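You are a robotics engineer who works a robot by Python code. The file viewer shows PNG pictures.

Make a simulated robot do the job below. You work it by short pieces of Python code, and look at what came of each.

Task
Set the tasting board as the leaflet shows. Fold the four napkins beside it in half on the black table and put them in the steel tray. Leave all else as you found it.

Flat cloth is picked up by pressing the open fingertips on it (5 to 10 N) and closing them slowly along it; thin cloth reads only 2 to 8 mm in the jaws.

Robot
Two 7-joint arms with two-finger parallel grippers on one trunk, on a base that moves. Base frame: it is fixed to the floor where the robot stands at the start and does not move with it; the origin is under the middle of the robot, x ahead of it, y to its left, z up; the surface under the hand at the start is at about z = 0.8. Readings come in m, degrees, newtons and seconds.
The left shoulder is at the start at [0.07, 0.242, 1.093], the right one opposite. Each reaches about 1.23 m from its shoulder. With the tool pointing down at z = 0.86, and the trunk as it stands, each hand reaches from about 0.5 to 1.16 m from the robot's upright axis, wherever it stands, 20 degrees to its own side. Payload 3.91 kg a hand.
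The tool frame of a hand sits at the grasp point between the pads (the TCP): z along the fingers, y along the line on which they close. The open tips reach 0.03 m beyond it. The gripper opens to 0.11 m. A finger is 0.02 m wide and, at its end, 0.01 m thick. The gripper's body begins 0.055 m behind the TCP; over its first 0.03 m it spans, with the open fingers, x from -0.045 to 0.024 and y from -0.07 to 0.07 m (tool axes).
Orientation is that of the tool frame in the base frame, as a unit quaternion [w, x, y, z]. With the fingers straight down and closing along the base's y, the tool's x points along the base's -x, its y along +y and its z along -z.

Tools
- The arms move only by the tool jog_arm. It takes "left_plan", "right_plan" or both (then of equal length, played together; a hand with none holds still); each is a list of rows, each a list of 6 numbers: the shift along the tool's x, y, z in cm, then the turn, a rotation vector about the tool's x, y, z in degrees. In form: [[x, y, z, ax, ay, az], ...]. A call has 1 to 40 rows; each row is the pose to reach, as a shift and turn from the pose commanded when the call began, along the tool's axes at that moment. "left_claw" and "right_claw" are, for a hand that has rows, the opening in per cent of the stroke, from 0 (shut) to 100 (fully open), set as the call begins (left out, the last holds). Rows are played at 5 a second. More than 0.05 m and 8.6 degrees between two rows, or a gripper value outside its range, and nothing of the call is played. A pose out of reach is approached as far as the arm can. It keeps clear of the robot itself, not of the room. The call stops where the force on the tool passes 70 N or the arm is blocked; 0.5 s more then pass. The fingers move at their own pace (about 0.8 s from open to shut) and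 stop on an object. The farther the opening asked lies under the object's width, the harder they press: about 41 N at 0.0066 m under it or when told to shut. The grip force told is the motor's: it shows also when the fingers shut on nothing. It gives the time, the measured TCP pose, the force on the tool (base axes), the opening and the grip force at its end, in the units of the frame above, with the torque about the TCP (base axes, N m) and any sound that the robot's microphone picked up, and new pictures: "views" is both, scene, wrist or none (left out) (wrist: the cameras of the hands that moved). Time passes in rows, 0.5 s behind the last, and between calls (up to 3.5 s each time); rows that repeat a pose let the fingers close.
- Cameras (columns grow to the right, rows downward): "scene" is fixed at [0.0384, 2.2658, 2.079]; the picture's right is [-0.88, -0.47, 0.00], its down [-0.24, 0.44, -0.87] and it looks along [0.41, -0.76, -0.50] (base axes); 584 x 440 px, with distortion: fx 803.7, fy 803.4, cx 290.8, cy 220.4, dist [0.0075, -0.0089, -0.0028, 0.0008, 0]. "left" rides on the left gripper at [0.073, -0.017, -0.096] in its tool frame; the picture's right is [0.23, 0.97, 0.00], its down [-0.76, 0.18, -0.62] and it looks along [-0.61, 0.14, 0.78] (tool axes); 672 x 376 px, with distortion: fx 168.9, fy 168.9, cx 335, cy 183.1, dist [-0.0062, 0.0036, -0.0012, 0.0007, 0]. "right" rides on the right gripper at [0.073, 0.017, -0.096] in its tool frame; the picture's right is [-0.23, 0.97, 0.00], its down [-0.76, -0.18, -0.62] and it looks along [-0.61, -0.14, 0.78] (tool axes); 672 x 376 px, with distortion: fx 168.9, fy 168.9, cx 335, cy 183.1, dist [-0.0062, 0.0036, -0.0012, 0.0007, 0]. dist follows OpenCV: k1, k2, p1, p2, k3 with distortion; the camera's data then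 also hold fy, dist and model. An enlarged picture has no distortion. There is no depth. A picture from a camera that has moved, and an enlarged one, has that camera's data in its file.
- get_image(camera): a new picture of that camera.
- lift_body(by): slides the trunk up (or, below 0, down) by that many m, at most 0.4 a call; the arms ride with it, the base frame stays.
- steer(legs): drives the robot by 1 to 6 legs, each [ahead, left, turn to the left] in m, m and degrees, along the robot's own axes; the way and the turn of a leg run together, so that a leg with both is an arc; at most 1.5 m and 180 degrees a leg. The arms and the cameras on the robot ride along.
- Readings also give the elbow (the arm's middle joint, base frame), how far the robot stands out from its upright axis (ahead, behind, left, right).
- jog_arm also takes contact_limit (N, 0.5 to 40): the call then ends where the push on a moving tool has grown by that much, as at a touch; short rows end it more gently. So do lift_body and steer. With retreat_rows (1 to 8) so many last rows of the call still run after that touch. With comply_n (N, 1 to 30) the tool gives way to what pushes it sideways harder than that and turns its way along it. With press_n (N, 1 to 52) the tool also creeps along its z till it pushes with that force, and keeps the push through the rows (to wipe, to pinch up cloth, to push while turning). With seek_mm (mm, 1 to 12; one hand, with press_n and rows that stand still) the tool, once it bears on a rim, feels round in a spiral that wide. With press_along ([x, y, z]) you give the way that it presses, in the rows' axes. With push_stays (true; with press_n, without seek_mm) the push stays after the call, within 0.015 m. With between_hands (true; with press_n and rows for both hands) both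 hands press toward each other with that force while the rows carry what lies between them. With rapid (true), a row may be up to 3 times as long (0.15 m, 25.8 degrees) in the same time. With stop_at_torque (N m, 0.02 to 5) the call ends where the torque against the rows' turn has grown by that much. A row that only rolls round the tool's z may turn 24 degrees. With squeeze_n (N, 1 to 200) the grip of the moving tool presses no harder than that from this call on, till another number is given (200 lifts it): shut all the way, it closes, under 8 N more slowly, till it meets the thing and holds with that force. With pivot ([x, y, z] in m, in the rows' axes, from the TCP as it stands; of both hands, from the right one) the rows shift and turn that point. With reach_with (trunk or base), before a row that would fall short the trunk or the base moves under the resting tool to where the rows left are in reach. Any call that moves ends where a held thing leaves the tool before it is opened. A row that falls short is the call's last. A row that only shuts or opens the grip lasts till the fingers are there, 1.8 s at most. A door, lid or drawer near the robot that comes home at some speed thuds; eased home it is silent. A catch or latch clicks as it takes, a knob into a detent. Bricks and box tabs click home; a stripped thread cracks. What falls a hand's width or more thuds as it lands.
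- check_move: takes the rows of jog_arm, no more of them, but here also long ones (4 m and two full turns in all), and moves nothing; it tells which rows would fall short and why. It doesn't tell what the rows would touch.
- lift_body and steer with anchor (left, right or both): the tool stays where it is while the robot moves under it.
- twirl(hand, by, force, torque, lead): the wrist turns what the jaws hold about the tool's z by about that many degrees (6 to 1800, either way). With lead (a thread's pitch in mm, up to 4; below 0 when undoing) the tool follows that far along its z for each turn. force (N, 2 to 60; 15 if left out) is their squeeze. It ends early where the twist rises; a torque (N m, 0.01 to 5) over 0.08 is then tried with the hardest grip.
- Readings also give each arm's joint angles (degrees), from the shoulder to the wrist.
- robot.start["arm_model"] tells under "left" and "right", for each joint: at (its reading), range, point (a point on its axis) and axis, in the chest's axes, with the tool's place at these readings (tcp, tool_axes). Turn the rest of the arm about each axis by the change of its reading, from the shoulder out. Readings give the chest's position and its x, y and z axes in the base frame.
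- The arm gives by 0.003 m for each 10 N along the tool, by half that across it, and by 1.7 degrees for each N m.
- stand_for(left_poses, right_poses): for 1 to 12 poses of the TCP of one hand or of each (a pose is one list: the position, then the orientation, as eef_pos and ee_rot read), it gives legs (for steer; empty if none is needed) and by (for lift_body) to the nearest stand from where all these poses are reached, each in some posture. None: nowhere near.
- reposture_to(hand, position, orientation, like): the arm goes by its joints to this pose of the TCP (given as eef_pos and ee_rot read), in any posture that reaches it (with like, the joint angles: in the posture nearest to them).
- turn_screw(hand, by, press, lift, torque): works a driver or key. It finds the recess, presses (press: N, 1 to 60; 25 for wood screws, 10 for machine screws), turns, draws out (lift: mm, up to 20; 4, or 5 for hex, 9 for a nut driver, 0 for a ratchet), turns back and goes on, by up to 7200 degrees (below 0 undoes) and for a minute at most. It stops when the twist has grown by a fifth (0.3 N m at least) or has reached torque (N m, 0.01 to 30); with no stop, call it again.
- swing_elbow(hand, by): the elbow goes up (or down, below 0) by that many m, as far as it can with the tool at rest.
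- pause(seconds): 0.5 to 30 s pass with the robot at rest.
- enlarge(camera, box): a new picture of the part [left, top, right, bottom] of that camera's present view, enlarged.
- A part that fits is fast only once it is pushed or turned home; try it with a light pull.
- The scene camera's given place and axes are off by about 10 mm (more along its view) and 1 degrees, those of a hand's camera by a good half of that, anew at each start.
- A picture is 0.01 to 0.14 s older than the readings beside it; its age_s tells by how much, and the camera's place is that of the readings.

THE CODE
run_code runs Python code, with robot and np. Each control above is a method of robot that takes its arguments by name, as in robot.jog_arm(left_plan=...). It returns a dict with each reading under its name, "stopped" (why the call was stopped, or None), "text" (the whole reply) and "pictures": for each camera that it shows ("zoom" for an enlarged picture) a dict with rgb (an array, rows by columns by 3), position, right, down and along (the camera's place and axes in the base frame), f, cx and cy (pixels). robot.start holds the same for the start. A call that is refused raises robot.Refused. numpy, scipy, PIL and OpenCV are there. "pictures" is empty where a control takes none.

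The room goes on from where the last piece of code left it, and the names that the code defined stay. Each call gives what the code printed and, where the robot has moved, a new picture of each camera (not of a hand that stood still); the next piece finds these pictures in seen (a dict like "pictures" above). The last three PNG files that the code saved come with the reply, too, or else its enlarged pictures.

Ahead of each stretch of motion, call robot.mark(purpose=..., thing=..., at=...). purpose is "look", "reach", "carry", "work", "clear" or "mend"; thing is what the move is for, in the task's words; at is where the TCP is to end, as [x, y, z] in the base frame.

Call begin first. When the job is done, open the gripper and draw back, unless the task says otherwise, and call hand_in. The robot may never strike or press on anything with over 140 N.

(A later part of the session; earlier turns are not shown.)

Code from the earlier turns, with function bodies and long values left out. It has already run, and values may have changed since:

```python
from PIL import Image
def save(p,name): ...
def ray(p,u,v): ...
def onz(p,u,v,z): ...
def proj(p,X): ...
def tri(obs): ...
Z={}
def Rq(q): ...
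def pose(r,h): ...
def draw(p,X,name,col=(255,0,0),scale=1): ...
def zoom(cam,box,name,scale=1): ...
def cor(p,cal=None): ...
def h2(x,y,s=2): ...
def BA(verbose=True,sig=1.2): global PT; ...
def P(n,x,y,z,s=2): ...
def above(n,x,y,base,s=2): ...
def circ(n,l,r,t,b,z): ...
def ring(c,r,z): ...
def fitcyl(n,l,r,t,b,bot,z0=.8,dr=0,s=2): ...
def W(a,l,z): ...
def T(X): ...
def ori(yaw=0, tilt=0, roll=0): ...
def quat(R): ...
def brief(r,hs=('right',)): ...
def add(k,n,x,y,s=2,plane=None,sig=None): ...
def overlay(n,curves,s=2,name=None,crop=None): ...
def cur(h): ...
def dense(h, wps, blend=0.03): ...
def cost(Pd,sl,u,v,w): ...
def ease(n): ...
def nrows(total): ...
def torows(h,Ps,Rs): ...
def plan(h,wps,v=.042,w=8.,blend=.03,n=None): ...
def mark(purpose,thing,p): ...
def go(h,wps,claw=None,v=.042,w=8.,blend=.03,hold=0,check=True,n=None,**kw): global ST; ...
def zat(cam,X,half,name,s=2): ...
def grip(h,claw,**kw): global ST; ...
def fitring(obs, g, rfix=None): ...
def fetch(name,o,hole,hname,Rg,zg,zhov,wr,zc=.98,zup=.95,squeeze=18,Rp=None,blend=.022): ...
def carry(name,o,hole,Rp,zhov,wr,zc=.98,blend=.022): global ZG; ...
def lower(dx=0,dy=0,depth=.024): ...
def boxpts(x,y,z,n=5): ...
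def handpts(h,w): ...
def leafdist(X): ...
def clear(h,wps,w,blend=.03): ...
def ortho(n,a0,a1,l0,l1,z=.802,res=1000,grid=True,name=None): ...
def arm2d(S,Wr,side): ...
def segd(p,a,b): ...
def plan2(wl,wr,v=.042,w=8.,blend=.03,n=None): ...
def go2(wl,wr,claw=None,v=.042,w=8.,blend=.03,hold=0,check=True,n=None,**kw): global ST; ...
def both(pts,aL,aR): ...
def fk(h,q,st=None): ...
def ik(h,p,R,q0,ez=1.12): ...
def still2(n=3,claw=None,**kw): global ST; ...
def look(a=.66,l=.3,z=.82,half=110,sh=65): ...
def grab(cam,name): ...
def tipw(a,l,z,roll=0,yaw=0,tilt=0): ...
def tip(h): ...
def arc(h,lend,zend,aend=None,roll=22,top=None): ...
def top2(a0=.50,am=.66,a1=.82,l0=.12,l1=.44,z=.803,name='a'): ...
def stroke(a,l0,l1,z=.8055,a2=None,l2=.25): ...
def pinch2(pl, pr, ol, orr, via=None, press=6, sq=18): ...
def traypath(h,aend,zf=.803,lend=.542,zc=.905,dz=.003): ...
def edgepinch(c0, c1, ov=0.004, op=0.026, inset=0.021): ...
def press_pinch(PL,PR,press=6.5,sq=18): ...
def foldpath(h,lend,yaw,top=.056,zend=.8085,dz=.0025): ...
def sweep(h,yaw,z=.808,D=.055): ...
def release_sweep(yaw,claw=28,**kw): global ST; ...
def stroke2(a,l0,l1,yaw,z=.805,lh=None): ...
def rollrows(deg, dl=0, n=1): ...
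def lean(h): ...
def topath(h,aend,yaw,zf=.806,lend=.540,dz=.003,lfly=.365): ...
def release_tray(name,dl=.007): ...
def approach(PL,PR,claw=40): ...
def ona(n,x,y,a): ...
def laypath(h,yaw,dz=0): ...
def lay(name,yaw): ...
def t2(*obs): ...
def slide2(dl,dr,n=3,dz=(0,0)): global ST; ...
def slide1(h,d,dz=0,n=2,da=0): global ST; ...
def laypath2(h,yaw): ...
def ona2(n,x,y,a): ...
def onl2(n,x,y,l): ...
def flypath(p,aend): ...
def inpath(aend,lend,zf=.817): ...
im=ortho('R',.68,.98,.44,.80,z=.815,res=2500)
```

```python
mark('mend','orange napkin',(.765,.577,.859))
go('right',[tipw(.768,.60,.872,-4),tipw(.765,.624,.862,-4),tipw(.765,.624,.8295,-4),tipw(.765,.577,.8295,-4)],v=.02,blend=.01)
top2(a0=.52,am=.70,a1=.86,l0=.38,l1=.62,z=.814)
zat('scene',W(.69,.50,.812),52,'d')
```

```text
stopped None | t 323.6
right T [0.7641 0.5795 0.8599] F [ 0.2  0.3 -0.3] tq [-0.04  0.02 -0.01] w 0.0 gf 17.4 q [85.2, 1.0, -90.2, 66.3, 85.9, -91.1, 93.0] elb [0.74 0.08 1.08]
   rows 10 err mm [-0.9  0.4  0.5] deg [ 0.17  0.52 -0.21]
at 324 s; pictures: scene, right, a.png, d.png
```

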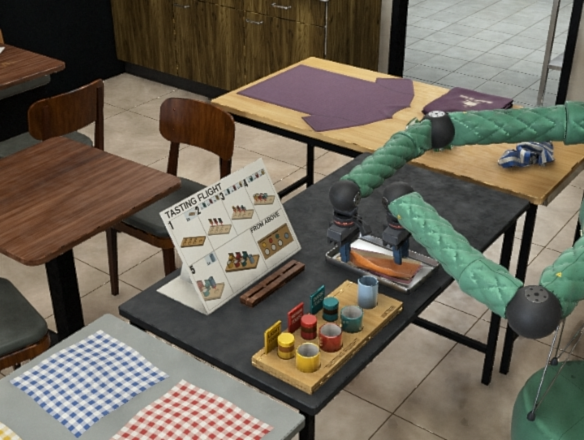

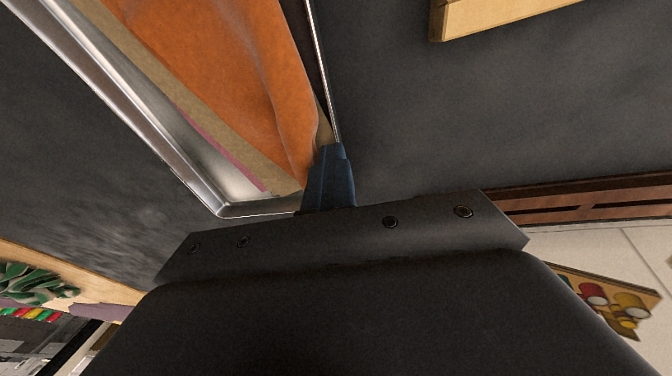

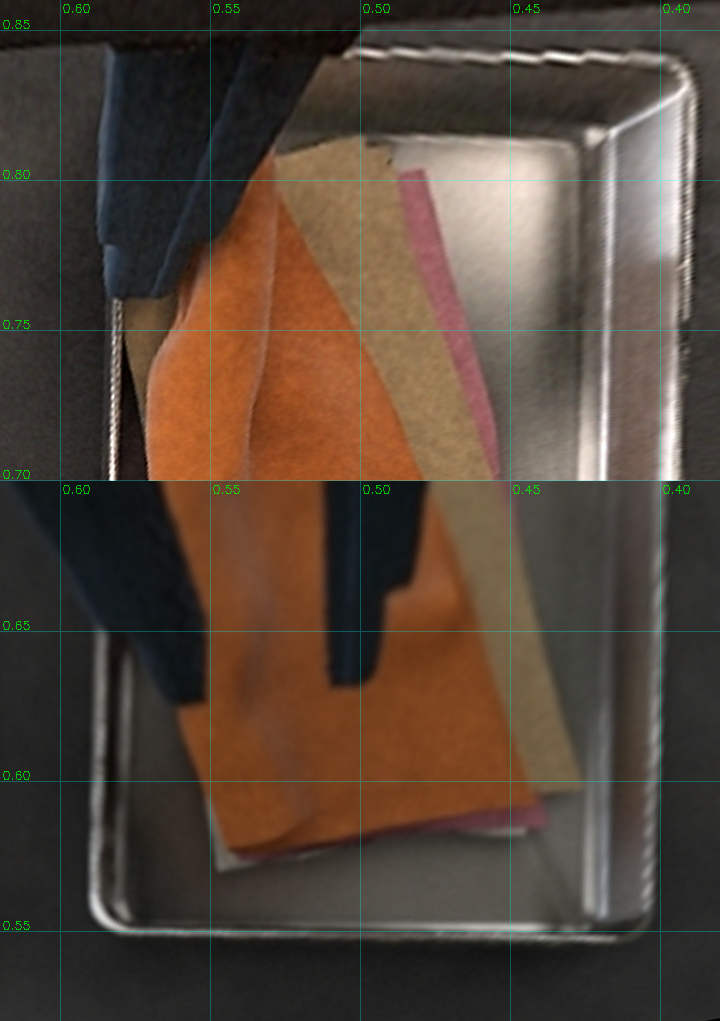

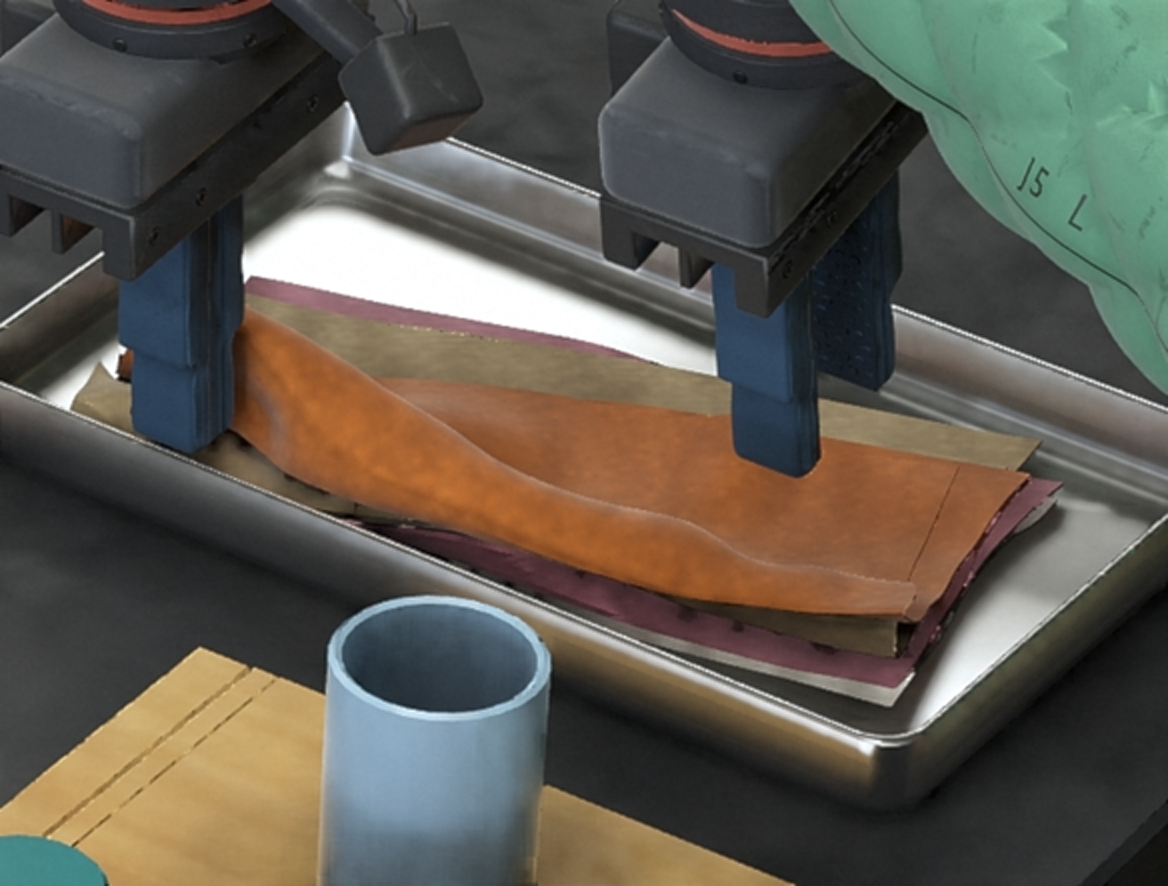

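```python
mark('mend','napkins',(.770,.522,.841))
wl=[tipw(.600,.50,.868,-4,3),tipw(.598,.488,.845,0,5.5),tipw(.598,.488,.8135,0,5.5)]
wr=[tipw(.765,.582,.872,-3,1),tipw(.770,.520,.876,0,5.5),tipw(.770,.521,.8135,0,5.5)]
go2(wl,wr,claw=0,v=.022,blend=.012)
still2(3,press_n=2.5)
top2(a0=.52,am=.70,a1=.86,l0=.38,l1=.64,z=.812)
zat('scene',W(.69,.51,.812),52,'d')
```

```text
stopped None | t 325.9
left T [0.5983 0.4876 0.8433] F [ 0.5 -0.2 -0.1] tq [0.03 0.04 0.01] w 0.0 gf 23.7 q [72.1, 52.2, -78.4, 119.1, 78.7, -93.0, 43.5] elb [0.18 0.76 1.02]
right T [0.7705 0.5205 0.8429] F [ 0.2  0.3 -0.1] tq [-0.05  0.02  0.  ] w 0.0 gf 17.5 q [83.9, 9.1, -90.3, 77.5, 83.9, -87.4, 90.5] elb [0.78 0.01 1.07]
   rows 9 err [array([ 0.3, -0.4, -0.2]), array([ 0.5, -0.5, -0.6])]
stopped None | t 326.9
left T [0.598  0.4882 0.8409] F [ 0.3 -0.3  0.1] tq [0.01 0.02 0.01] w 0.0 gf 23.7 q [71.9, 52.2, -78.4, 119.0, 78.5, -92.8, 43.4] elb [0.18 0.76 1.02]
right T [0.7708 0.521  0.8402] F [-0.   0.1  0.2] tq [-0.02 -0.01 -0.01] w 0.0 gf 16.9 q [83.7, 9.0, -90.3, 77.4, 83.7, -87.3, 90.4] elb [0.78 0.01 1.07]
at 327 s; pictures: scene, right, left, a.png, d.png
```

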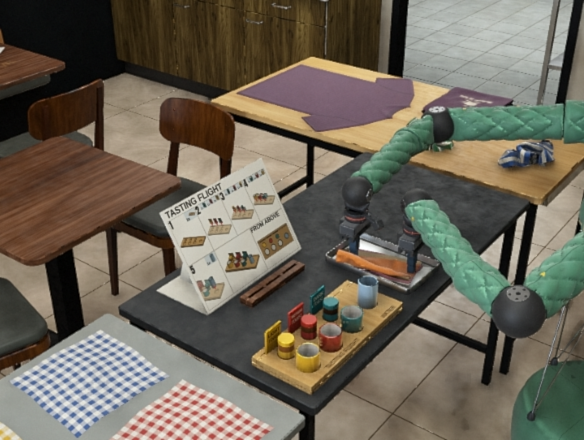

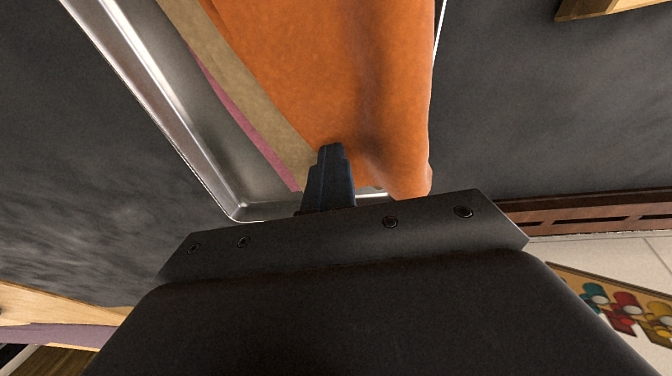

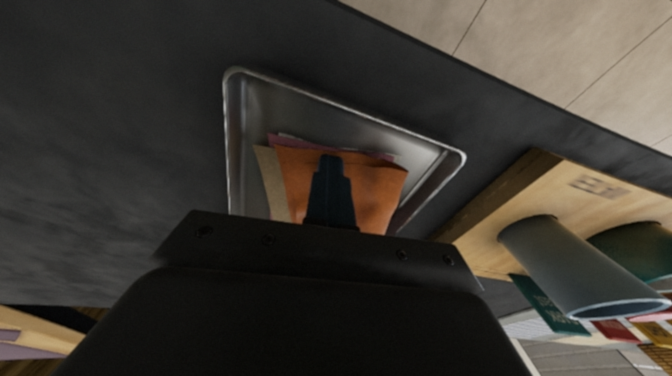

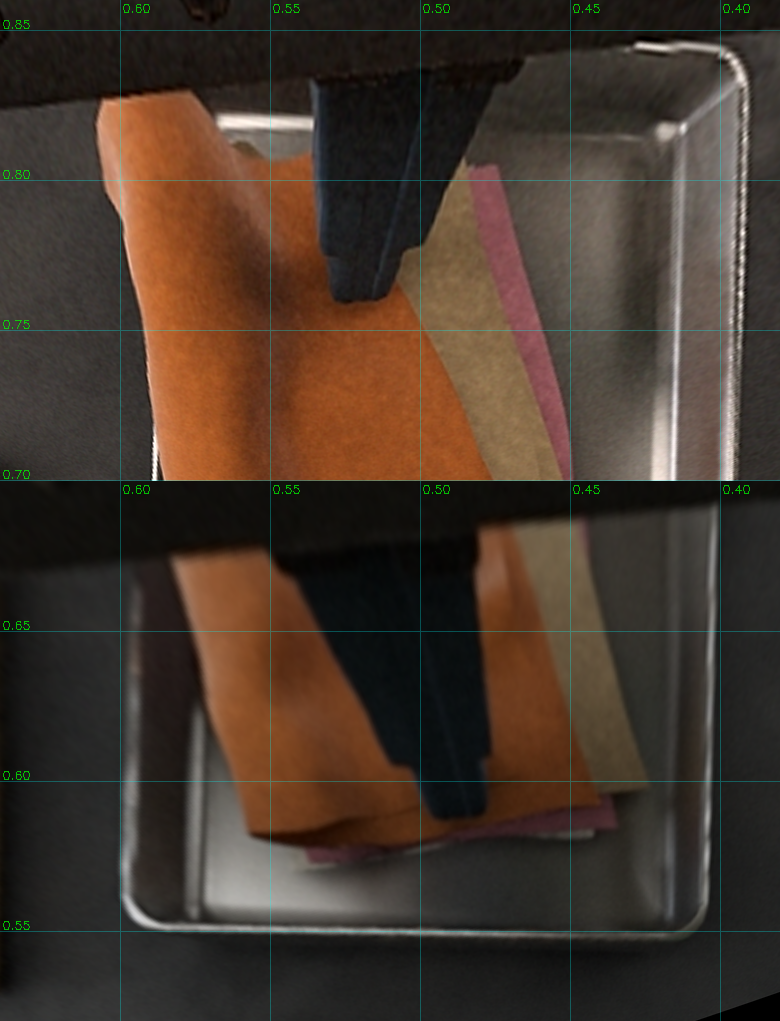

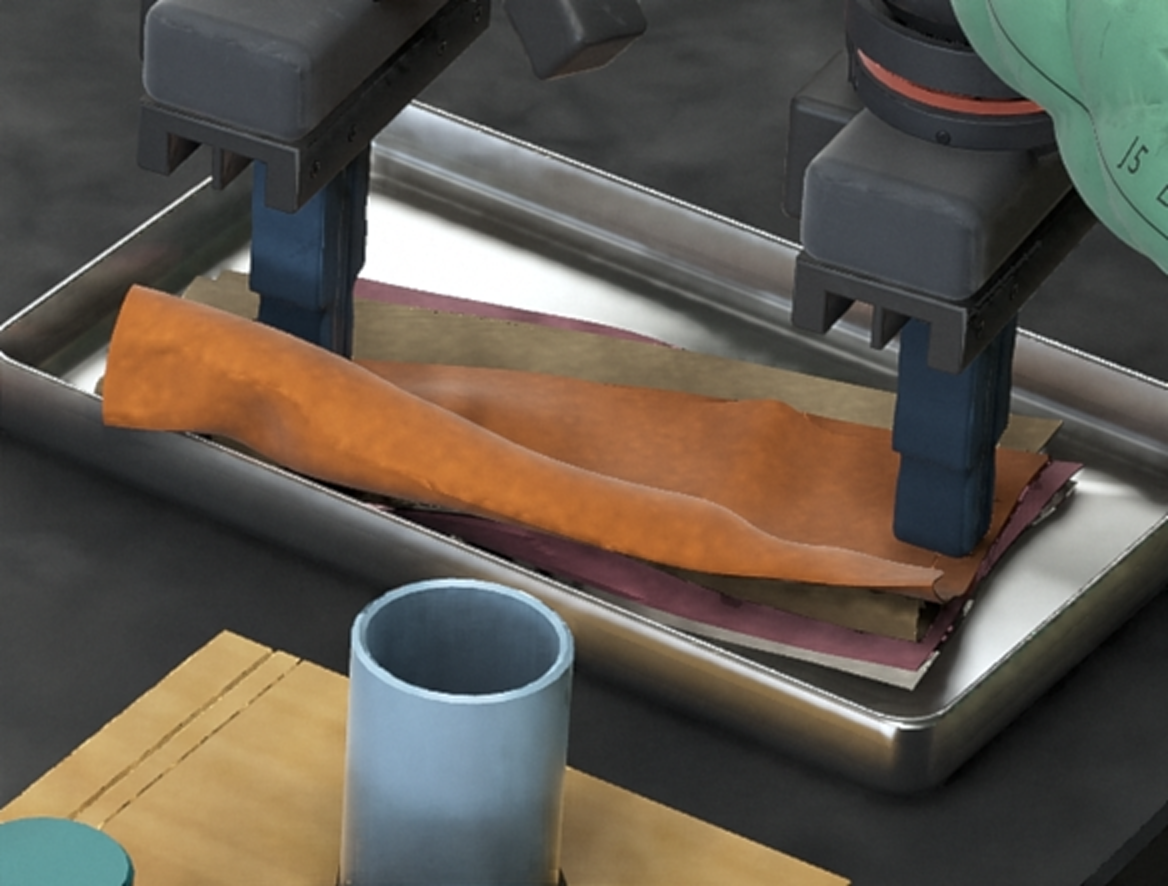

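```python
pl,pr=tip('left'),tip('right'); th=np.radians(-11.); d=(pr-pl)[:2]
d2=np.array([d[0]*np.cos(th)-d[1]*np.sin(th),d[0]*np.sin(th)+d[1]*np.cos(th)])
ql=pl[:2]+[.003,-.003]; qr=ql+d2; print(ql,qr)
a,b=plan2([tipw(*ql,pl[2],0,-5.5)],[tipw(*qr,pr[2],0,-5.5)],.02,8.,.03,6)
a=[[0]*6]*2+a; b=[[0]*6]*2+b
print(robot.check_move(left_plan=a,right_plan=b)['text'][:200])
mark('mend','napkins',(qr[0],qr[1],.84))
ST=robot.jog_arm(left_plan=a,right_plan=b,press_n=2.5); brief(ST,('left','right'))
top2(a0=.52,am=.70,a1=.86,l0=.38,l1=.64,z=.812)
zat('scene',W(.69,.51,.812),52,'d')
```

```text
[0.6009 0.4852] [0.7768 0.4843]
every row is in reach
stopped None | t 329.0
left T [0.6007 0.4852 0.8394] F [0.1 0.3 2.9] tq [0.02 0.04 0.01] w 0.0 gf 22.9 q [72.1, 51.9, -78.8, 118.9, 78.2, -92.4, 32.6] elb [0.18 0.76 1.02]
right T [0.7767 0.4834 0.8387] F [0.1 0.8 2.6] tq [0.01 0.03 0.  ] w 0.0 gf 17.3 q [82.9, 13.4, -89.6, 82.7, 82.4, -87.3, 102.2] elb [ 0.79 -0.02  1.06]
at 329 s; pictures: scene, right, left, a.png, d.png
```

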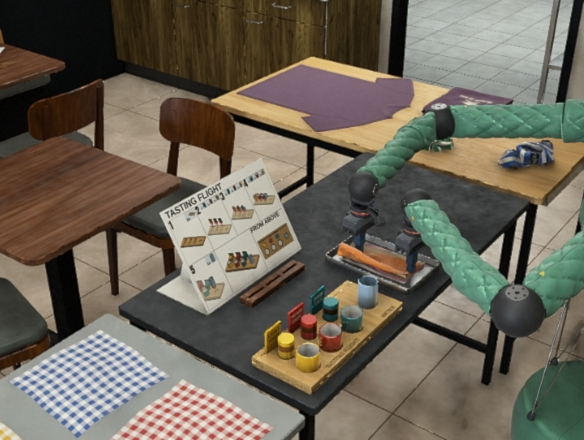

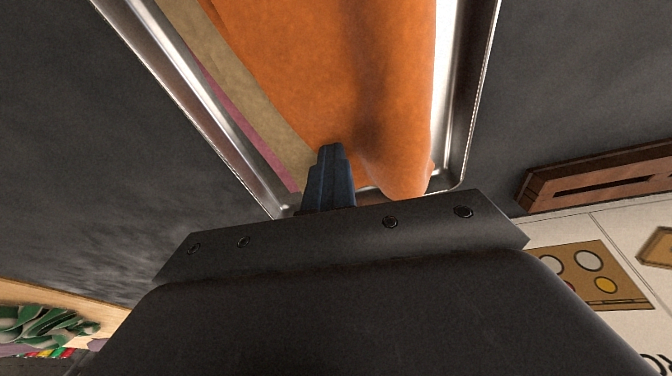

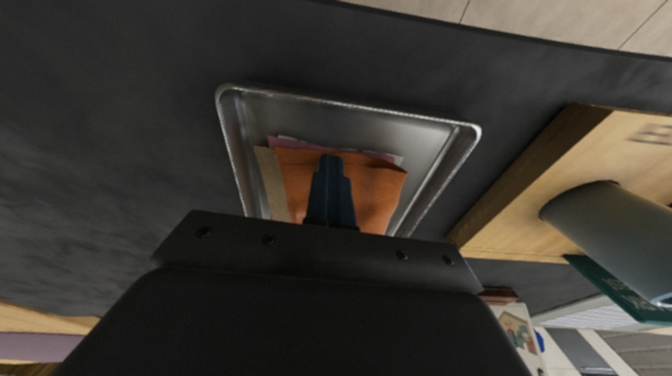

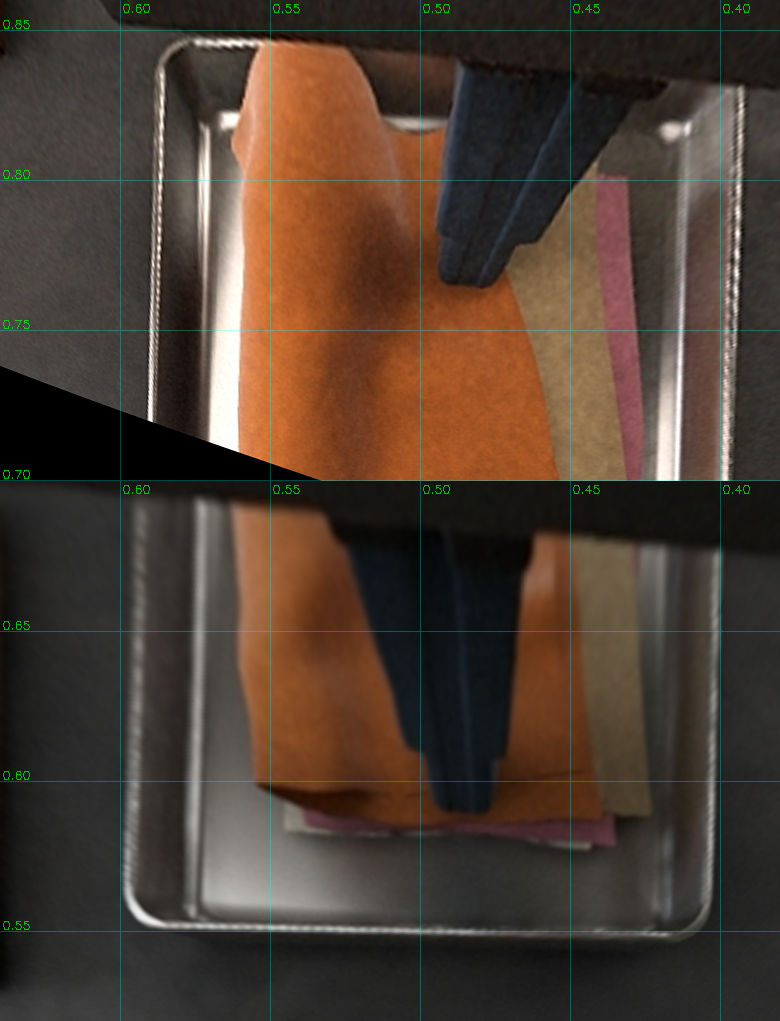

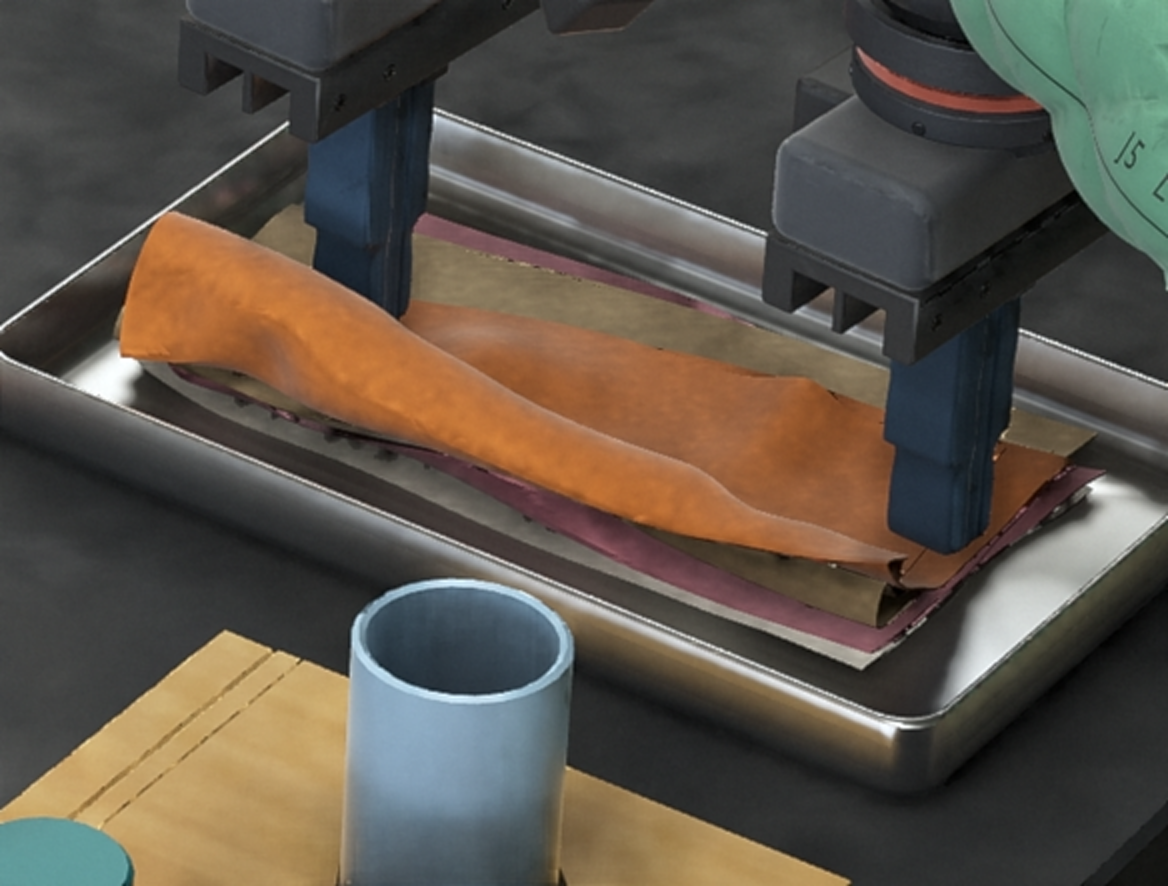

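```python
pl,pr=tip('left'),tip('right')
mark('mend','orange napkin',(.612,.552,.893))
wl=[tipw(pl[0],pl[1],.84,0,-5),tipw(.606,.50,.868,-8,-2),tipw(.612,.548,.868,-18,0)]
wr=[tipw(pr[0],pr[1],.84,0,-5),tipw(.780,.495,.885,-8,-2),tipw(.785,.552,.885,-18,0)]
a,b=plan2(wl,wr,.022,8.,.015,None)
print(robot.check_move(left_plan=a,right_plan=b)['text'][:300])
go2([wl[0]],[wr[0]],n=2,check=False)
go2(wl[1:],wr[1:],v=.022,blend=.015,left_claw=.028/.0011,right_claw=.044/.0011)
top2(a0=.52,am=.70,a1=.86,l0=.38,l1=.64,z=.815)
zat('scene',W(.69,.51,.822),52,'d')
zat('left',W(.61,.52,.82),60,'c')
```

```text
every row is in reach
stopped None | t 329.9
left T [0.6004 0.4846 0.8697] F [ 0.2 -0.1 -0.2] tq [ 0.01  0.   -0.01] w 0.0 gf 23.8 q [73.7, 51.9, -77.2, 119.5, 80.5, -94.4, 33.5] elb [0.18 0.76 1.03]
right T [0.7769 0.4839 0.8689] F [-0.1  0.3 -0.1] tq [-0.04 -0.02  0.  ] w 0.0 gf 16.3 q [84.2, 13.3, -88.1, 82.9, 83.9, -89.5, 102.2] elb [ 0.79 -0.02  1.07]
   rows 2 err [array([-0.3, -0.6, -0.3]), array([-0. ,  0.4, -1.1])]
stopped None | t 331.7
left T [0.6124 0.5576 0.896 ] F [ 0.4 -0.4 -0.1] tq [ 0.04  0.02 -0.01] w 0.028 gf 0.1 q [71.2, 56.6, -70.6, 109.6, 97.2, -89.6, 24.4] elb [0.14 0.77 1.03]
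right T [0.7853 0.5612 0.9133] F [ 0.  -0.3 -0.7] tq [ 0.01  0.   -0.01] w 0.0442 gf 0.1 q [89.1, -2.5, -91.4, 58.6, 89.3, -106.0, 88.4] elb [0.73 0.11 1.12]
   rows 7 err [array([ 0.4,  0.4, -0.5]), array([ 0.3, -0. , -0.2])]
at 332 s; pictures: scene, right, left, a.png, d.png, c.png
```

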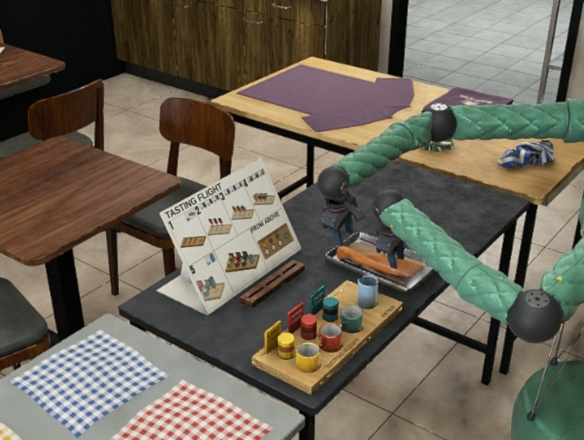

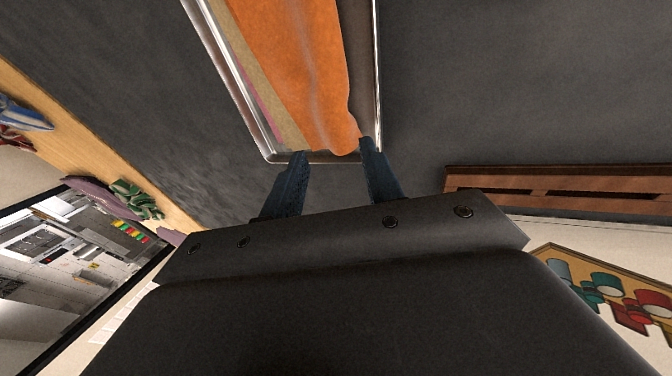

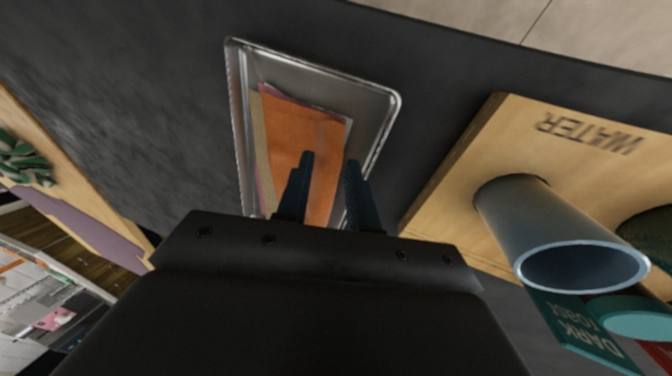

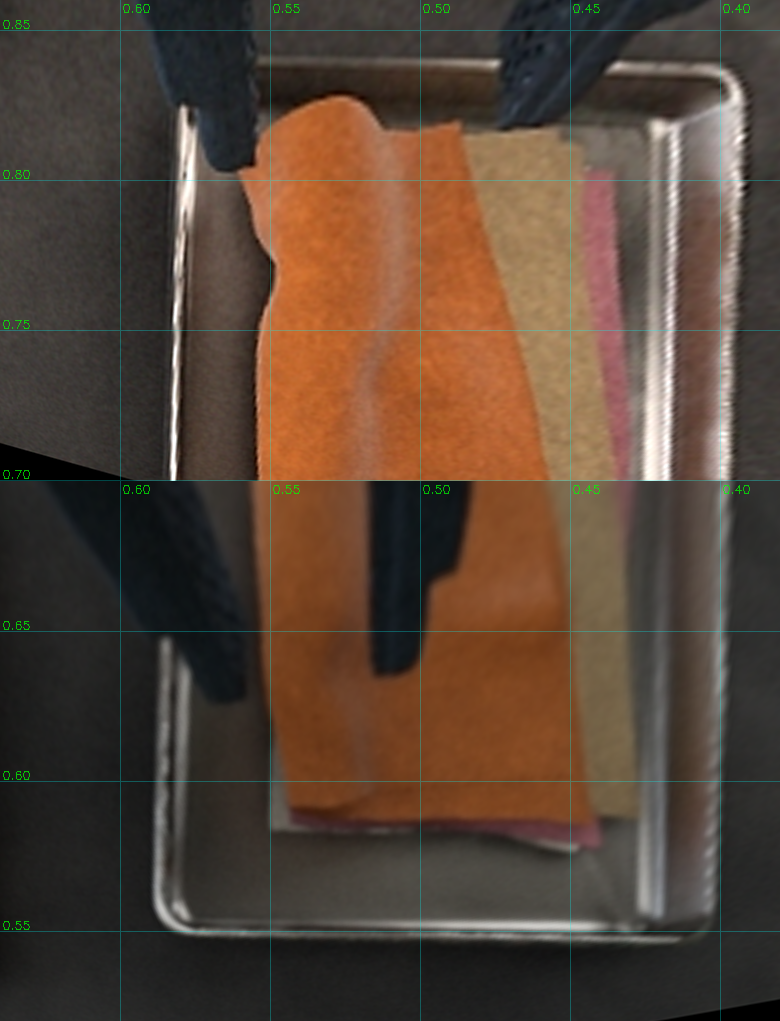

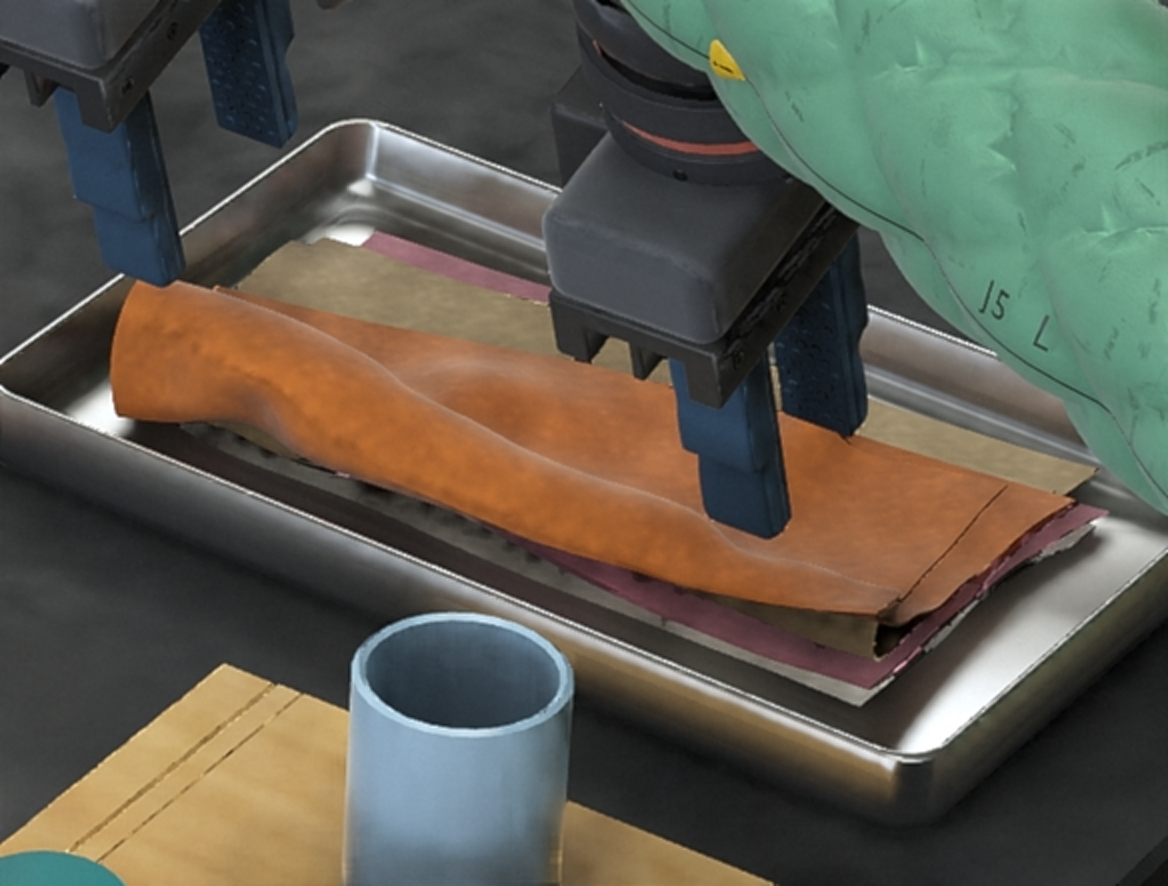

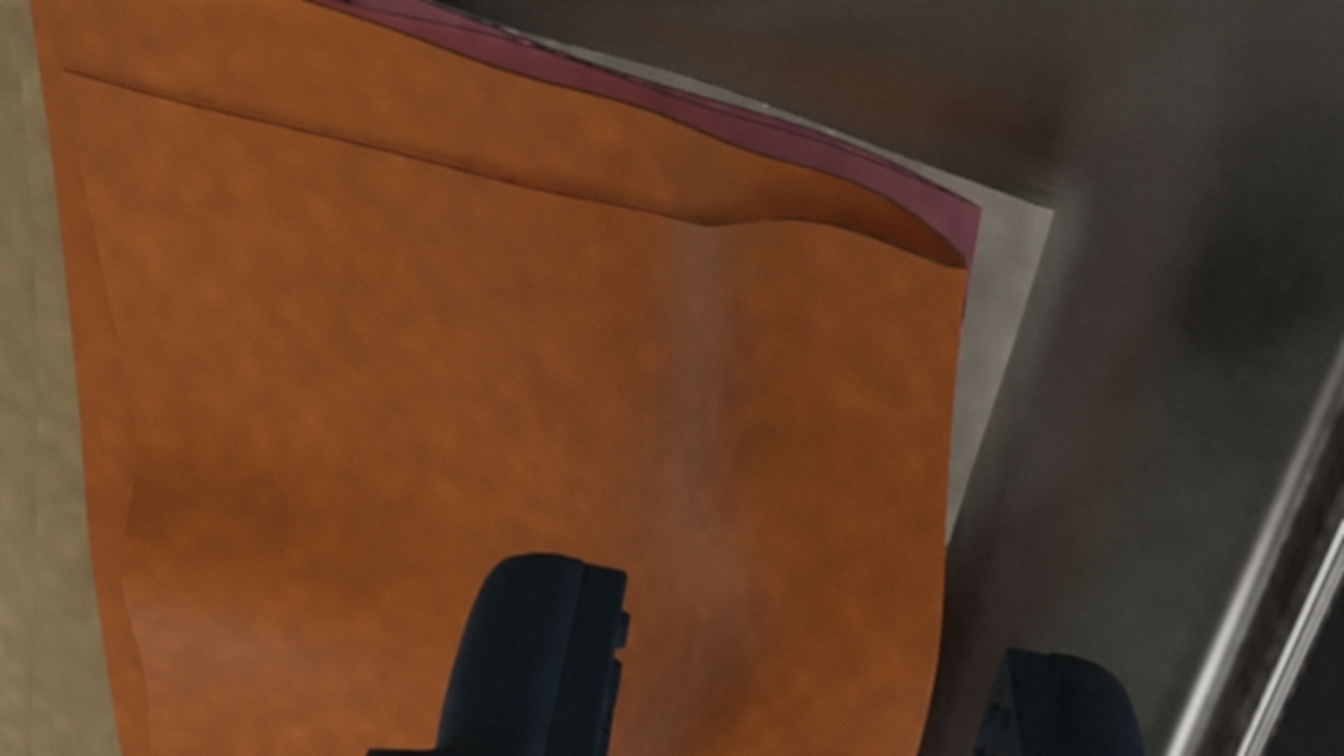

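```python
zat('right',W(.795,.53,.83),50,'b')
zat('scene',W(.78,.535,.83),22,'e')
zat('scene',W(.61,.535,.82),22,'f')
```

```text
at 332 s; pictures: b.png, e.png, f.png
```

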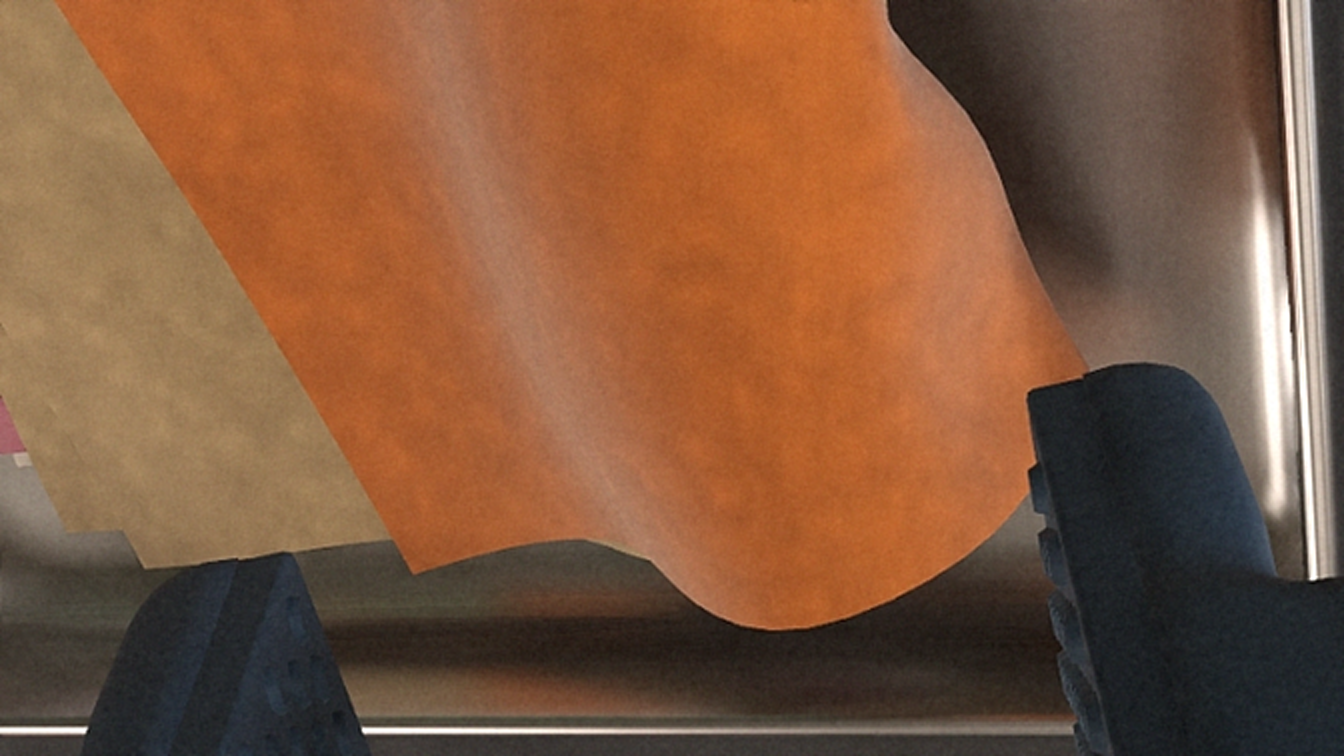

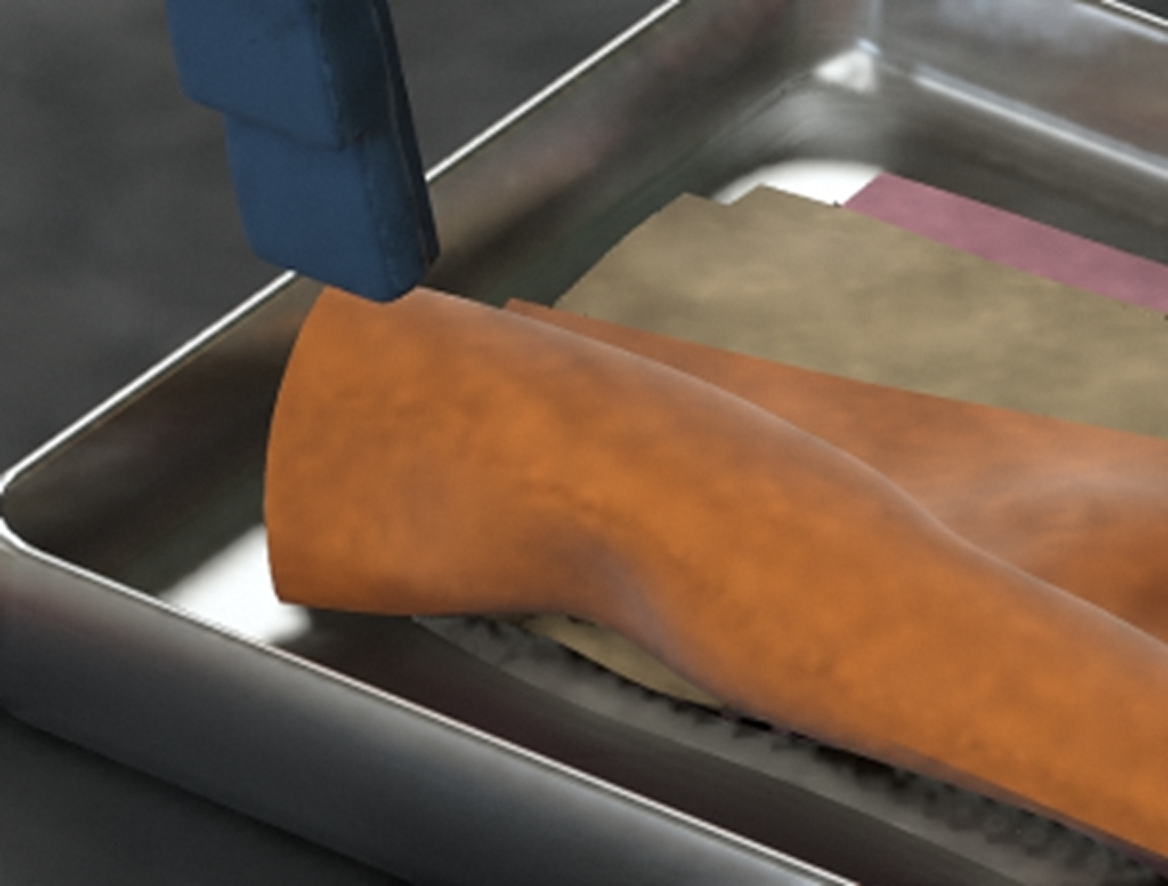

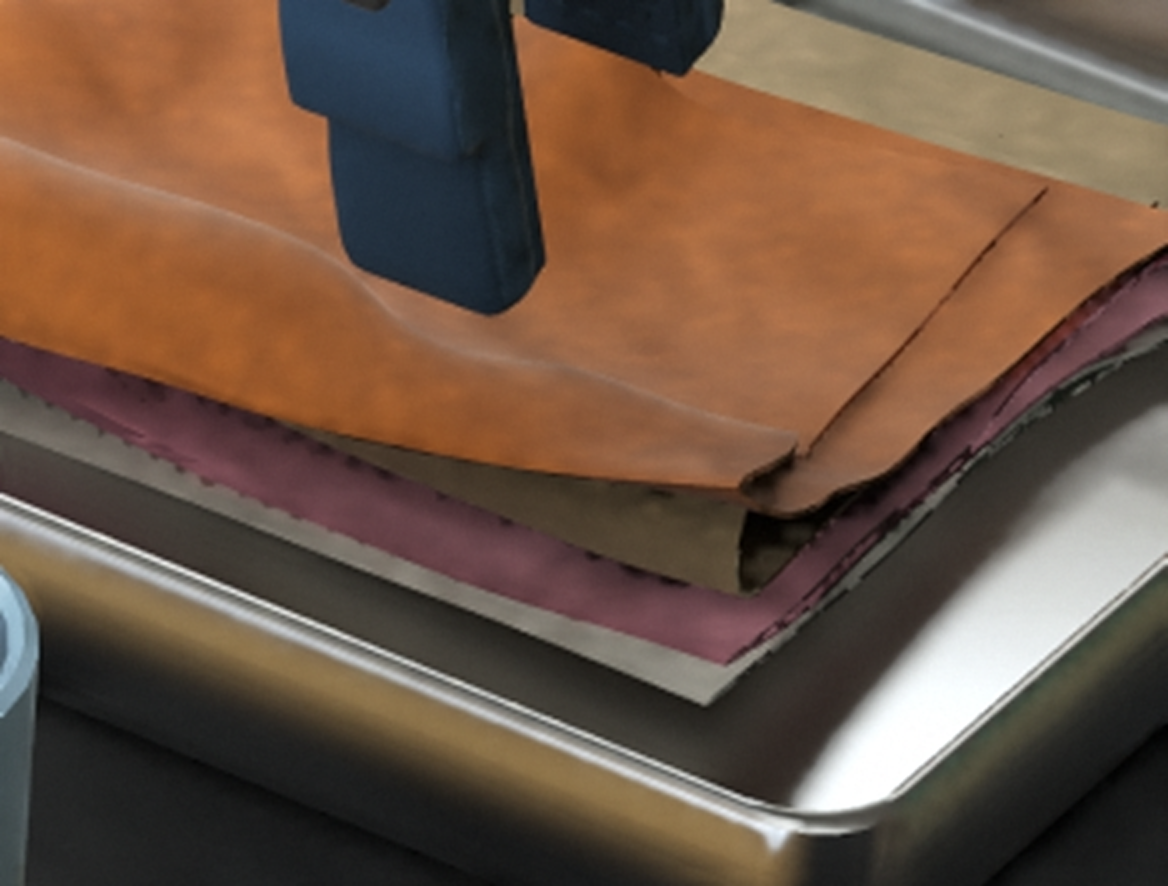

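```python
def dens(pts,n=200):
    pts=np.array(pts,float); s=np.r_[0,np.cumsum(np.linalg.norm(np.diff(pts,axis=0),axis=1))]; t=np.linspace(0,s[-1],n)
    return np.c_[np.interp(t,s,pts[:,0]),np.interp(t,s,pts[:,1])]
cb=dens([(415,573),(520,546),(580,540),(650,562),(700,605),(740,625),(790,630),(860,612),(930,578),(990,538),(1030,495),(1070,440),(1095,400)],120)
pe,pb=cor(Z['e']),cor(Z['b'])
for x,y in[(328,290),(305,325),(285,380),(270,440),(265,500),(270,560),(281,601)]:
    r=[tri([(pe,*h2(x,y,2)),(pb,*h2(u,v,2))]) for u,v in cb]; e=np.array([q[1][0] for q in r])
    idx=[i for i in range(1,len(e)-1) if e[i]<=e[i-1] and e[i]<=e[i+1] and e[i]<.002]
    print((x,y),[(T(r[i][0]).round(4).tolist(),cb[i].round().tolist(),round(e[i]*1000,1)) for i in idx], round(e.min()*1000,1))
print('hem corner',t2(('e',511,299),('b',415,573)))
print('near fold',t2(('f',742,488),('c',965,265)),'valley',t2(('f',808,455),('c',712,225)),'top corner',t2(('f',1046,188),('c',62,71)))
print('pink fold',t2(('f',728,662),('c',980,208)),'white',t2(('f',708,704),('c',1053,210)))
print('tan loop',ona2('f',744,512,.588),ona2('f',740,570,.588))
for a in(.61,.62,.63): pass
print([onl2('f',x,y,.547).round(4) for x,y in((600,480),(450,462),(300,425),(100,365))])
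```

```text
(328, 290) [([0.8072, 0.549, 0.8486], [861.0, 611.0], np.float64(0.3))] 0.3
(305, 325) [([0.8121, 0.5458, 0.8405], [861.0, 611.0], np.float64(0.4))] 0.4
(285, 380) [([0.8249, 0.5304, 0.821], [790.0, 630.0], np.float64(0.0)), ([0.814, 0.5472, 0.8334], [904.0, 591.0], np.float64(0.0))] 0.0
(270, 440) [([0.8354, 0.517, 0.8024], [743.0, 625.0], np.float64(0.0)), ([0.811, 0.5546, 0.8302], [989.0, 538.0], np.float64(0.1))] 0.0
(265, 500) [([0.8431, 0.5059, 0.7858], [713.0, 611.0], np.float64(0.1)), ([0.8091, 0.5579, 0.8245], [1038.0, 483.0], np.float64(0.0))] 0.0
(270, 560) [([0.8495, 0.4944, 0.7693], [680.0, 588.0], np.float64(0.0)), ([0.8063, 0.5609, 0.8191], [1081.0, 423.0], np.float64(0.0))] 0.0
(281, 601) [([0.8528, 0.4869, 0.7586], [660.0, 571.0], np.float64(0.1))] 0.1
hem corner (array([0.8234, 0.4846, 0.8099]), array([0.0004, 0.0004]))
near fold (array([0.5863, 0.5466, 0.8314]), array([0.0001, 0.0001])) valley (array([0.5934, 0.5199, 0.8191]), array([0.0008, 0.0008])) top corner (array([0.6041, 0.4448, 0.8105]), array([0.0002, 0.0002]))
pink fold (array([0.5886, 0.5422, 0.8057]), array([0., 0.])) white (array([0.587 , 0.549 , 0.8045]), array([0., 0.]))
tan loop [0.588  0.5426 0.8256] [0.588  0.5424 0.818 ]
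[array([0.6033, 0.547 , 0.826 ]), array([0.6216, 0.547 , 0.821 ]), array([0.6403, 0.547 , 0.8184]), array([0.6656, 0.547 , 0.8162])]
at 332 s; pictures: none, as the robot has not moved
```

```python
def jaw(a,l_in,z_in,op,roll):
    # waypoint with the inner (-l) pad's lower edge at (l_in, z_in)
    r=np.radians(roll); return tipw(a,l_in+op/2*np.cos(r),z_in+op/2*np.sin(r),roll)
opL,opR=.042,.070
wl=[jaw(.614,.519,.848,opL,12),jaw(.614,.519,.8145,opL,15)]
wr=[jaw(.790,.517,.862,opR,12),jaw(.790,.521,.8150,opR,15)]
print([w[0].round(4) for w in wl+wr])
mark('mend','orange napkin',(.614,.532,.849))
go2(wl,wr,v=.018,blend=.012,left_claw=opL/.0011,right_claw=opR/.0011)
top2(a0=.52,am=.70,a1=.86,l0=.40,l1=.64,z=.82)
zat('scene',W(.69,.53,.822),48,'d')
zat('left',W(.60,.535,.825),60,'c')
```

```text
[array([0.614 , 0.5333, 0.8817]), array([0.614 , 0.5315, 0.8489]), array([0.79  , 0.545 , 0.8986]), array([0.79 , 0.547, 0.853])]
stopped None | t 333.9
left T [0.6141 0.5314 0.8492] F [ 0.4 -0.6 -0.2] tq [0.06 0.01 0.02] w 0.042 gf 0.2 q [74.8, 50.8, -81.7, 117.4, 67.5, -100.2, 37.5] elb [0.19 0.76 1.04]
right T [0.7902 0.547  0.8534] F [0.4 0.6 0.2] tq [-0.07  0.06  0.02] w 0.0702 gf 0.0 q [80.6, 11.7, -85.3, 79.0, 78.9, -75.6, 94.5] elb [ 0.78 -0.01  1.04]
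   rows 8 err [array([ 0.1, -0.1,  0.3]), array([ 0.2, -0. ,  0.4])]
at 334 s; pictures: scene, right, left, a.png, d.png, c.png
```

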